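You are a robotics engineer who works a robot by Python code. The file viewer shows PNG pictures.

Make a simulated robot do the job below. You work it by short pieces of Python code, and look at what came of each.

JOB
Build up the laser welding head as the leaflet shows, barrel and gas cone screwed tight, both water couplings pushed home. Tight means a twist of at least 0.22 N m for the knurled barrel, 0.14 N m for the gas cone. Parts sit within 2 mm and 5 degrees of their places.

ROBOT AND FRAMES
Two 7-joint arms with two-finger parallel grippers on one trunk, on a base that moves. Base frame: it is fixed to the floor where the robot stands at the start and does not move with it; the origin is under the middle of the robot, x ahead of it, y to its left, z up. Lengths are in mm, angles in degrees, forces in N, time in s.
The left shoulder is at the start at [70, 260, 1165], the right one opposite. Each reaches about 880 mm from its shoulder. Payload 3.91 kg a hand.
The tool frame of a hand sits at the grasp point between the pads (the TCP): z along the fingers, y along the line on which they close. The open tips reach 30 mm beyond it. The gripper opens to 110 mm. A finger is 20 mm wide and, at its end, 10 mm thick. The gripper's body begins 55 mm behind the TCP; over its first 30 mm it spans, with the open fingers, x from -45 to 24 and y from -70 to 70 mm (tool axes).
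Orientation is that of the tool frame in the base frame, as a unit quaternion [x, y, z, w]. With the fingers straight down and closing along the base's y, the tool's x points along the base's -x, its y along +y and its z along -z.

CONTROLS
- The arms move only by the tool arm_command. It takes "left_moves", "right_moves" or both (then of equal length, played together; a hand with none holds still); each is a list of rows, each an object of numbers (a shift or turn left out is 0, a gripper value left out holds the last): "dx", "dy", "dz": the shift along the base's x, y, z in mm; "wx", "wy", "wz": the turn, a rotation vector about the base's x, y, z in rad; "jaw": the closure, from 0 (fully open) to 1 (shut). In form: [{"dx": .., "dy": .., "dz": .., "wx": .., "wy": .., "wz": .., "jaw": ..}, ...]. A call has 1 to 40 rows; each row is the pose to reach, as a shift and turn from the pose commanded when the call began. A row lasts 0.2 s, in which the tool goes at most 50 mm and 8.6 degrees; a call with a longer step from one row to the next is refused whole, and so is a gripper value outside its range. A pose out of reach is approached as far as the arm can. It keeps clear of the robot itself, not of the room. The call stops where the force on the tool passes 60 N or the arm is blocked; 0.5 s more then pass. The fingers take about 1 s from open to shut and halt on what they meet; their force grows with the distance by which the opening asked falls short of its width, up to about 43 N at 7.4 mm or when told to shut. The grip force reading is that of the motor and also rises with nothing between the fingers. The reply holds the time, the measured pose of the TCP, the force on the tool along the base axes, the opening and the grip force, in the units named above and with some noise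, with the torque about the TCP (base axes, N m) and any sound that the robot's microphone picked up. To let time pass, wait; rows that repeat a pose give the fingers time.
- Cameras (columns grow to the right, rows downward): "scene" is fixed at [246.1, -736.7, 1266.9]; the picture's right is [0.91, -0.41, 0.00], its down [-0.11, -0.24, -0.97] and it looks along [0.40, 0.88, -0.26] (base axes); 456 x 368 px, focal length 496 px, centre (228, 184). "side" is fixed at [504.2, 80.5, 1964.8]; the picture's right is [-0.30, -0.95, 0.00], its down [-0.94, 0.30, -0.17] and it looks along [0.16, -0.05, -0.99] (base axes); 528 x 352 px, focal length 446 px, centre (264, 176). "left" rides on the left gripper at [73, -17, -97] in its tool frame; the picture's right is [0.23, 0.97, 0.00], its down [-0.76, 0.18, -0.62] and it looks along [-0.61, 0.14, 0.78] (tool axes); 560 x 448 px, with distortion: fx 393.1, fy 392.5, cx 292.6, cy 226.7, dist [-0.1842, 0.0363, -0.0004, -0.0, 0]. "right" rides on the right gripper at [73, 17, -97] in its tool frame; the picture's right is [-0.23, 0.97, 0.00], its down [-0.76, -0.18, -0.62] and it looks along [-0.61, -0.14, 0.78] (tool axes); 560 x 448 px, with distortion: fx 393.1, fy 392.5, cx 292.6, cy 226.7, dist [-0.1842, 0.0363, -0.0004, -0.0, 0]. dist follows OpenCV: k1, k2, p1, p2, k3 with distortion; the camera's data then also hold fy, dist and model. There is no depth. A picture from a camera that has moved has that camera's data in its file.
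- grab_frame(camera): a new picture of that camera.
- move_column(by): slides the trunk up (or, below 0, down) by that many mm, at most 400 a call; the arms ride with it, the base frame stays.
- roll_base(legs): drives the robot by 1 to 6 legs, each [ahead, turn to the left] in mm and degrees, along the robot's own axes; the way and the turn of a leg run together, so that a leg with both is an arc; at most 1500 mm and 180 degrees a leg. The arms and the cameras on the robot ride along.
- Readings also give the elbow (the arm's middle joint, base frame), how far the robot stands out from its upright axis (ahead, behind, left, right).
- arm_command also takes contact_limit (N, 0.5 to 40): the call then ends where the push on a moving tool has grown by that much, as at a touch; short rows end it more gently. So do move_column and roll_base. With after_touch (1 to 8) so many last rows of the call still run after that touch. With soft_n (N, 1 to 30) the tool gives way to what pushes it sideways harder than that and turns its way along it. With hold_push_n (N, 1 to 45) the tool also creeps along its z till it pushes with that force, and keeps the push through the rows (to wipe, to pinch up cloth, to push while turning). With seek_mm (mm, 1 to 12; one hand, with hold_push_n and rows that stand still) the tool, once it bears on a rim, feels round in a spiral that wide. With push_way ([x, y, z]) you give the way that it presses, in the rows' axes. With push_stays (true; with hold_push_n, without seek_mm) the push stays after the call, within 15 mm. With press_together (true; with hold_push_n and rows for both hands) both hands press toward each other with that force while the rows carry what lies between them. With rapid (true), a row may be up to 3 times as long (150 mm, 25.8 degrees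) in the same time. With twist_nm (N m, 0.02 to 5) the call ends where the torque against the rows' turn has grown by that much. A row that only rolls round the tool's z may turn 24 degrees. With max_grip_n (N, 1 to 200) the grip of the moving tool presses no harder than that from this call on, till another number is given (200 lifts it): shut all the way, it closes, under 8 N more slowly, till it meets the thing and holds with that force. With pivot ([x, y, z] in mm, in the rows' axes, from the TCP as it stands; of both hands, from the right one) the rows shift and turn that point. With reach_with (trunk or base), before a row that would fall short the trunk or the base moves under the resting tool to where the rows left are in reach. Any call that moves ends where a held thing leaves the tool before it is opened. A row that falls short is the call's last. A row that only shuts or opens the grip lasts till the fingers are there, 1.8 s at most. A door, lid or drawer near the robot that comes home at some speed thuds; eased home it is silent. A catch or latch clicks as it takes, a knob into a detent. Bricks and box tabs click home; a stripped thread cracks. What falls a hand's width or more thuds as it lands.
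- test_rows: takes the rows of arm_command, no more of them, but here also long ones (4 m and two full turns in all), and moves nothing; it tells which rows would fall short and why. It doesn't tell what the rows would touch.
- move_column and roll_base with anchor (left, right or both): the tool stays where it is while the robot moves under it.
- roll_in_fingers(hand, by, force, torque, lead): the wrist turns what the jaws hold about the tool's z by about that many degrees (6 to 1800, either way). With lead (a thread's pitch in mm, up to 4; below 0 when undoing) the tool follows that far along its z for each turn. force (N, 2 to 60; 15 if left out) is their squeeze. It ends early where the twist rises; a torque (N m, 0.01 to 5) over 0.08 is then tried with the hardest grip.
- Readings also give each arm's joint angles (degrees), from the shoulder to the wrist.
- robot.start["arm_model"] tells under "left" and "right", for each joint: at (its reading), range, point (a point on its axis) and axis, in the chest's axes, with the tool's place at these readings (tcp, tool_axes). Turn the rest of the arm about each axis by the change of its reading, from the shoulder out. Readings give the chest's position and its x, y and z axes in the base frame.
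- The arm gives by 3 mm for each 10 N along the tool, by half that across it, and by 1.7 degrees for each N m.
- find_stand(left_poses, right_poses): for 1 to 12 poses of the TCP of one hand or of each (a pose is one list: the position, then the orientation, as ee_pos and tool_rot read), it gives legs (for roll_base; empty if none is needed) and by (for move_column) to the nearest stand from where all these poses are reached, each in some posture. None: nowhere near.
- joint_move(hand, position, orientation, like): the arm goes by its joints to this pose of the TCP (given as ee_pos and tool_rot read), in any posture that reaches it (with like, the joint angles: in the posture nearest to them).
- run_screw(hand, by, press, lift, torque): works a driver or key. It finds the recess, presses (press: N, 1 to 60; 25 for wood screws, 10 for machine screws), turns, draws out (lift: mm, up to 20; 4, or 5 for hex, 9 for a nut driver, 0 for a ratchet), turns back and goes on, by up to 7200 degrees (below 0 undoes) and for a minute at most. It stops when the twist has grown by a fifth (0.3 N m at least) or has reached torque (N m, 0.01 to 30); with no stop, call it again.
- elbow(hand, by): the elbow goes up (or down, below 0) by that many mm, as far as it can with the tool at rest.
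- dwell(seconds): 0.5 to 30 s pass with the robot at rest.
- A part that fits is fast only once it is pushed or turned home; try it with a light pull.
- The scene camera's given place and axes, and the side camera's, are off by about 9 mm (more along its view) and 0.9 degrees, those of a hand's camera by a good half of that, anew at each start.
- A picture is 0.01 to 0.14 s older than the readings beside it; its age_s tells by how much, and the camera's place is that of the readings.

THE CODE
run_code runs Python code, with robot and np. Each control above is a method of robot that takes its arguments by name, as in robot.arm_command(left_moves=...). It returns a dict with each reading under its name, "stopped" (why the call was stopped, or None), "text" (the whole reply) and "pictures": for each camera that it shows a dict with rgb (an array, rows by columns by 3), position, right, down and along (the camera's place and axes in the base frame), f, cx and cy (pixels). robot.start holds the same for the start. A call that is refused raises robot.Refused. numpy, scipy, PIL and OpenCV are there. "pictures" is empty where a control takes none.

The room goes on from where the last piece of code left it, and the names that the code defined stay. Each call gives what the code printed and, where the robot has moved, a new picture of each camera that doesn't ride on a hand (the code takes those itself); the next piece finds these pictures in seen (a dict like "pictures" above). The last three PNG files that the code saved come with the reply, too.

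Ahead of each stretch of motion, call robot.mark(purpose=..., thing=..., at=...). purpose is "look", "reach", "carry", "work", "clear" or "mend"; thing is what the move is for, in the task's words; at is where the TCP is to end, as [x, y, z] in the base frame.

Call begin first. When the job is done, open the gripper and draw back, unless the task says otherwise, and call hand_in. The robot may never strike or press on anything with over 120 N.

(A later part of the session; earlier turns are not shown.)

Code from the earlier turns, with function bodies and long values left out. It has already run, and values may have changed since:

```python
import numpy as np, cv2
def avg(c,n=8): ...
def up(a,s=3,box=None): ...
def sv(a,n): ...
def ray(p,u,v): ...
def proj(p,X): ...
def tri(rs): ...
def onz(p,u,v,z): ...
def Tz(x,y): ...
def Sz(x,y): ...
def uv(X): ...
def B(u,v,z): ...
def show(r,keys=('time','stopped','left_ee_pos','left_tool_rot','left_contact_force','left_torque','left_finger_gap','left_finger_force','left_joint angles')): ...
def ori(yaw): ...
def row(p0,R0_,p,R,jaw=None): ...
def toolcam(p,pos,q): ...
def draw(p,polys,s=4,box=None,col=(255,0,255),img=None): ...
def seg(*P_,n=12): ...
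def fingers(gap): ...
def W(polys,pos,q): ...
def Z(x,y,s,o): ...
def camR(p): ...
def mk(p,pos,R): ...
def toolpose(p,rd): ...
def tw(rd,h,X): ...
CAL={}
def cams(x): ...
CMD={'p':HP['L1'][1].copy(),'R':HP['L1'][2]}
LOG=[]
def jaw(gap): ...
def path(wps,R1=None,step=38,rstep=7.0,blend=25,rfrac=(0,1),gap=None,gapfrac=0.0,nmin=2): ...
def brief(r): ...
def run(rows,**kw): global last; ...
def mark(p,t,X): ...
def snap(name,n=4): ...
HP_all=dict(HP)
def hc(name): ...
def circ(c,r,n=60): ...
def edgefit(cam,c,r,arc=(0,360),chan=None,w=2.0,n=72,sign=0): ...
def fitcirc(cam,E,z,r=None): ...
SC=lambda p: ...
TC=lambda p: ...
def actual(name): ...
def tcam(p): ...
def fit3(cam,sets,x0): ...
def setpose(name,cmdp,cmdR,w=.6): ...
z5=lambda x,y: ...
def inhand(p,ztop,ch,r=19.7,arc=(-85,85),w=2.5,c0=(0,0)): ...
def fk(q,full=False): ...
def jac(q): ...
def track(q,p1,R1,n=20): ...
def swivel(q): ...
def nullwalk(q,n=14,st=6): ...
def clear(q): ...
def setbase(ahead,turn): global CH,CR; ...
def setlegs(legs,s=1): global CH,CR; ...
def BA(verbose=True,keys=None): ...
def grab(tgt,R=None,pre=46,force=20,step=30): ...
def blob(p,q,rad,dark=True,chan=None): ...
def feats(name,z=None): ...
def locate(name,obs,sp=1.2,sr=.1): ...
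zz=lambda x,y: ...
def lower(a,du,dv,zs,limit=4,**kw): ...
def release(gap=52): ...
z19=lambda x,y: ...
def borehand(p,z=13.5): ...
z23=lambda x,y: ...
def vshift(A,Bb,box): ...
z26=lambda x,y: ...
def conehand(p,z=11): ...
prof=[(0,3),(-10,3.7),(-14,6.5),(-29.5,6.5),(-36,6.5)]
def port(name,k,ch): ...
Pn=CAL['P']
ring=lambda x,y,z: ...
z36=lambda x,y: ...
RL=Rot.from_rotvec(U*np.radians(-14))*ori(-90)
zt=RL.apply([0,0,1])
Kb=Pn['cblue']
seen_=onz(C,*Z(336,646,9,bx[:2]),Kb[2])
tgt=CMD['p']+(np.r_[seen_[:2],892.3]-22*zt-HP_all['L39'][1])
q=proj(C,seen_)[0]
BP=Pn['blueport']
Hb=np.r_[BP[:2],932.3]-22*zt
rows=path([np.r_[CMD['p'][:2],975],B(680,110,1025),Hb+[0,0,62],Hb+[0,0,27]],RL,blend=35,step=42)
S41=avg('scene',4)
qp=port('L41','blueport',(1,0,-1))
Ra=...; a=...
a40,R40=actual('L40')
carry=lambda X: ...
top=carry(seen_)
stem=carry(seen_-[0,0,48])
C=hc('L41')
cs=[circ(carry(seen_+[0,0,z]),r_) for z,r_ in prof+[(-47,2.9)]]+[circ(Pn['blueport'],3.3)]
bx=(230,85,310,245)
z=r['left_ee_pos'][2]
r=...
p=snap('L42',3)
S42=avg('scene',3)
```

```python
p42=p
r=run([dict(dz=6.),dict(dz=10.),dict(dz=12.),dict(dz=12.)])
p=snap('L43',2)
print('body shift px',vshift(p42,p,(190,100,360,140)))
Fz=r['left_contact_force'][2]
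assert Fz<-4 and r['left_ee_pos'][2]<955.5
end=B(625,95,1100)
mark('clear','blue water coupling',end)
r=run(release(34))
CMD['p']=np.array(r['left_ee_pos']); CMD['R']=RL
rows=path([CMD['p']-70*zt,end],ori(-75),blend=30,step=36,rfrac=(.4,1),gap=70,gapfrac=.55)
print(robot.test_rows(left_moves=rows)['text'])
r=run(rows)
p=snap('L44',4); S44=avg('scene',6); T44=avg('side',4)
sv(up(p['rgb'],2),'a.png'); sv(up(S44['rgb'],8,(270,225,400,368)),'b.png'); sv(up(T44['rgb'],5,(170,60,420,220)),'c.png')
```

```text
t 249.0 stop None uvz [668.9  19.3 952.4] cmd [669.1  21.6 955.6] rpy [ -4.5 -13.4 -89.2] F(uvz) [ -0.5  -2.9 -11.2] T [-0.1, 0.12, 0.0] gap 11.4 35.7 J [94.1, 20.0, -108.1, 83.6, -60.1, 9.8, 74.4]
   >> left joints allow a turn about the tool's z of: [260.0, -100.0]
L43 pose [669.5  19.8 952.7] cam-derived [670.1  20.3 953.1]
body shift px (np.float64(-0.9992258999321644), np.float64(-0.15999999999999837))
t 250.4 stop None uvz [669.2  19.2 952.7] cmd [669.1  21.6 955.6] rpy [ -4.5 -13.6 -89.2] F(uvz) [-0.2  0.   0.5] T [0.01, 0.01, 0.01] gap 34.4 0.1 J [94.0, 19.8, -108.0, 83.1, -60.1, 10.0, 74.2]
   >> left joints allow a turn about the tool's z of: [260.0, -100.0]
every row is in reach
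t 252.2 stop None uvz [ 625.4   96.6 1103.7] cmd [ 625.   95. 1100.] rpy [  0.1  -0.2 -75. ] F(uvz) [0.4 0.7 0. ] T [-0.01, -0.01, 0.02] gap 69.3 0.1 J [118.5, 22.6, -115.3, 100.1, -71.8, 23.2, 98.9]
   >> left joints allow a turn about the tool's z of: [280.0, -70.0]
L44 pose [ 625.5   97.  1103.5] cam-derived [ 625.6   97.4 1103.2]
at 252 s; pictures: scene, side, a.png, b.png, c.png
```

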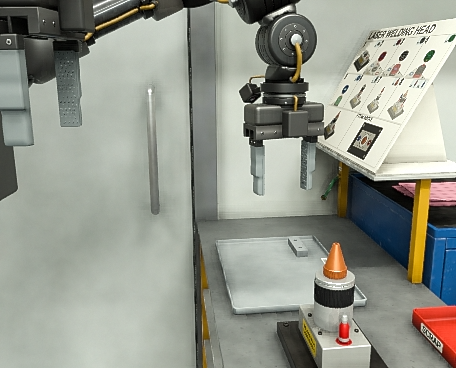

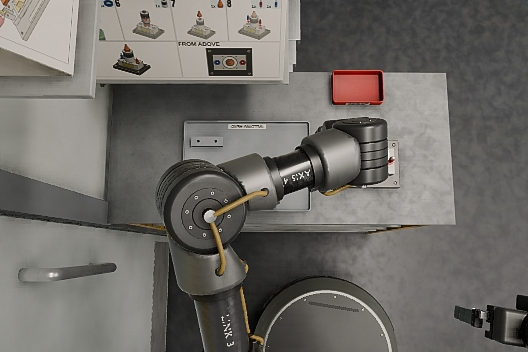

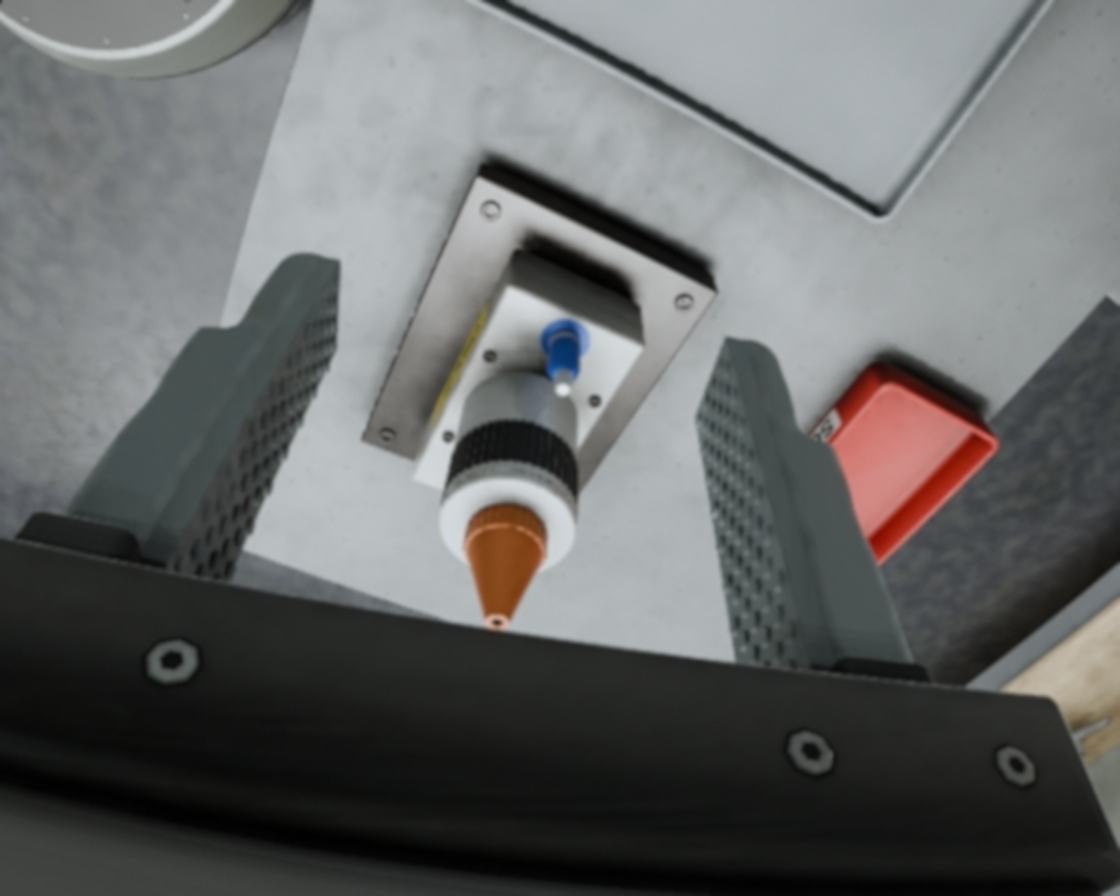

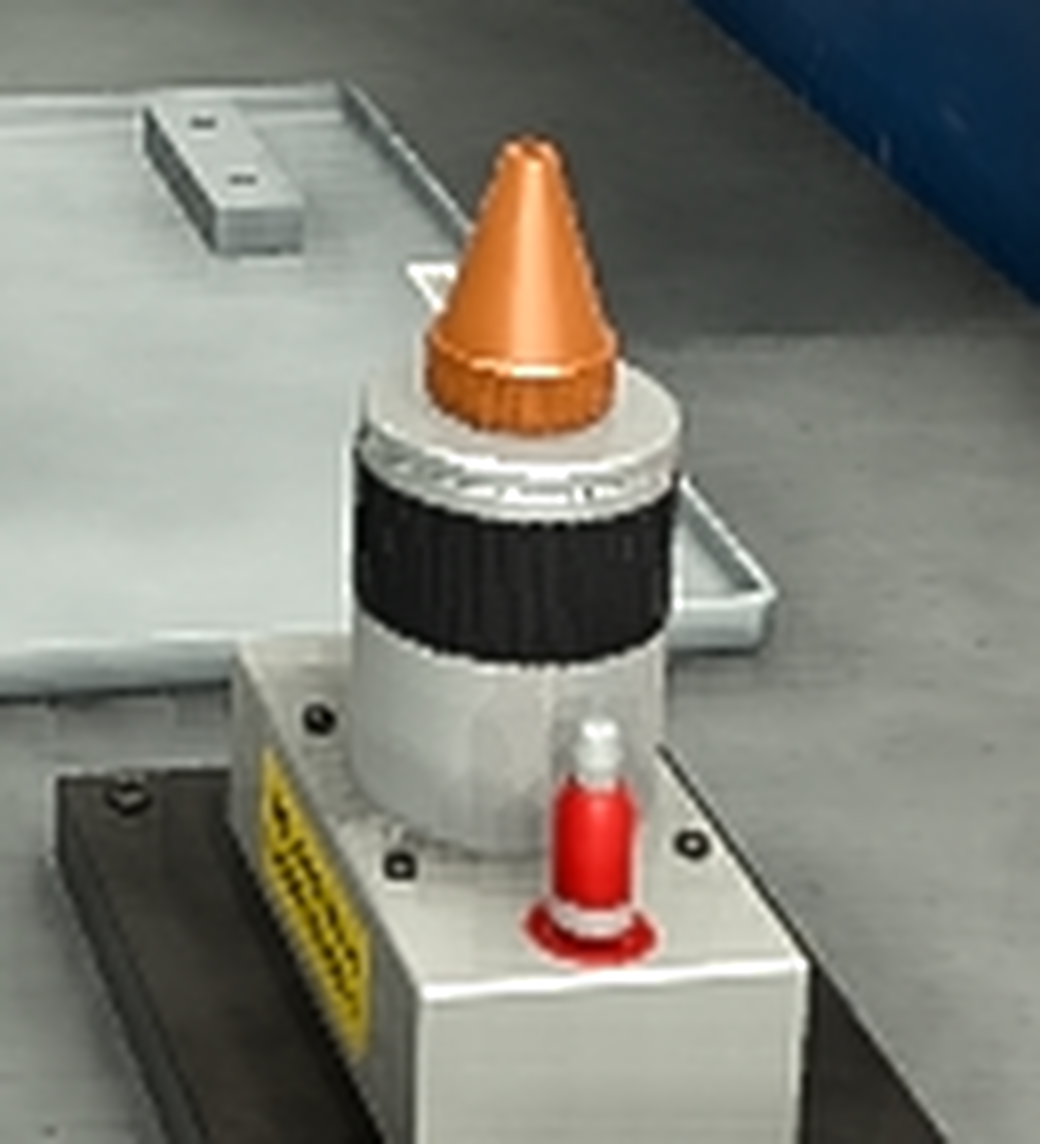

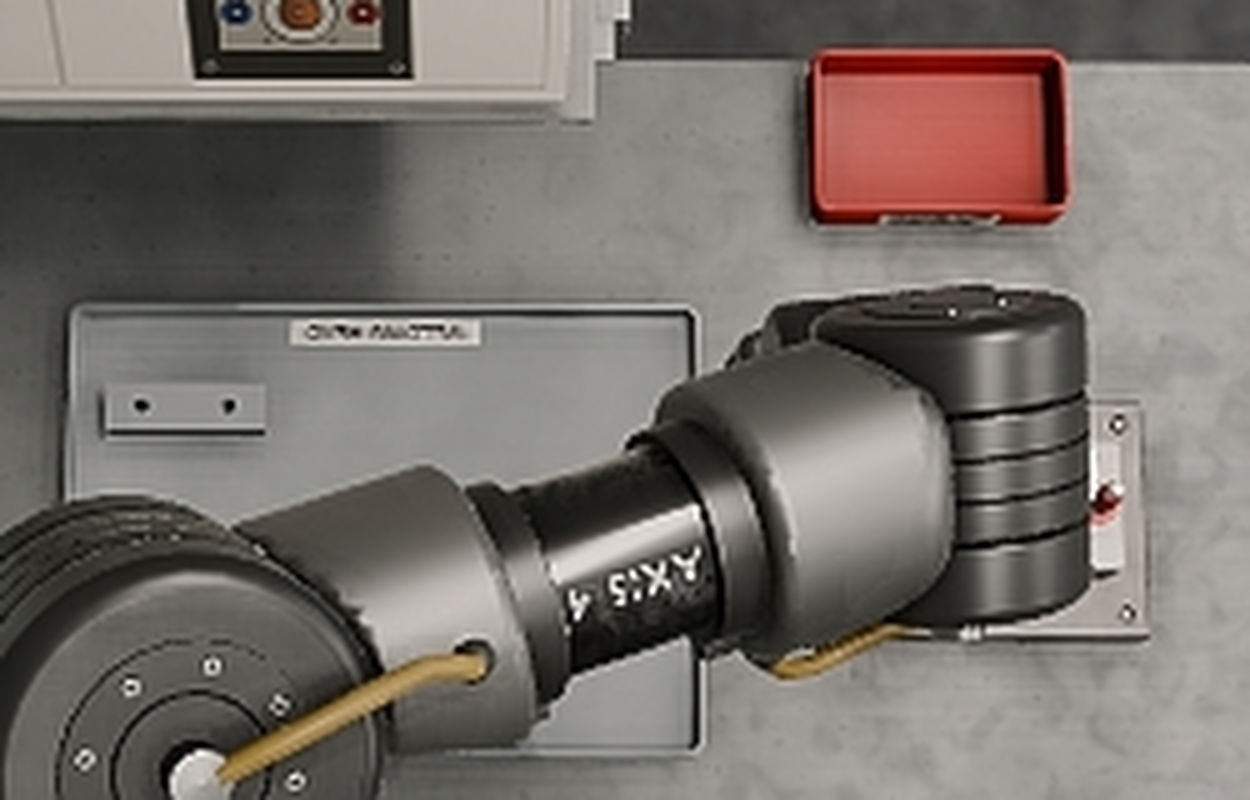

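```python
z2=lambda x,y:Z(x,y,2,(0,0))
a,Ra=locate('L44',[('sA',z2(490,356),.5),('sD',z2(595,401),.5),('sB',z2(448,436),.6),('ps4',z2(490,208),.6),('ps2',z2(684,302),.6),('ps1',z2(387,435),.7)])
C=hc('L44')
def height(cam,q,xy):
    o,d=ray(cam,*q); t=(np.array(xy[:2])-o[:2])@d[:2]/(d[:2]@d[:2]); X=o+t*d; return round(X[2],1),round(float(np.linalg.norm(X[:2]-xy[:2])),1)
print('blue top (z, off axis)',height(C,z2(562,388),Pn['blueport']),'expected',round(Pn['blueport'][2]+36,1))
print('cone tip',height(C,z2(497,622),(Pn['blueport']+Pn['redport'])/2),'expected',916.8+70+44.5)
print('red top',height(CAL['C']['scene'],Z(599,728,8,(270,225)),Pn['redport']),'expected',round(Pn['redport'][2]+36,1))
```

```text
L44 located [ 625.13   96.01 1102.84] rot [-0.01  0.01 -0.  ] res [[-0.3, -0.2], [-0.1, -0.1], [0.1, -0.2], [0.4, 1.1], [-0.1, -0.3], [-0.0, 0.1]]
blue top (z, off axis) (np.float64(952.8), 0.3) expected 953.0
cone tip (np.float64(1031.9), 0.1) expected 1031.3
red top (np.float64(952.3), 0.4) expected 952.6
at 252 s; pictures: none, as the robot has not moved
```

Request:
hand_in()

```text
Handed in.
```

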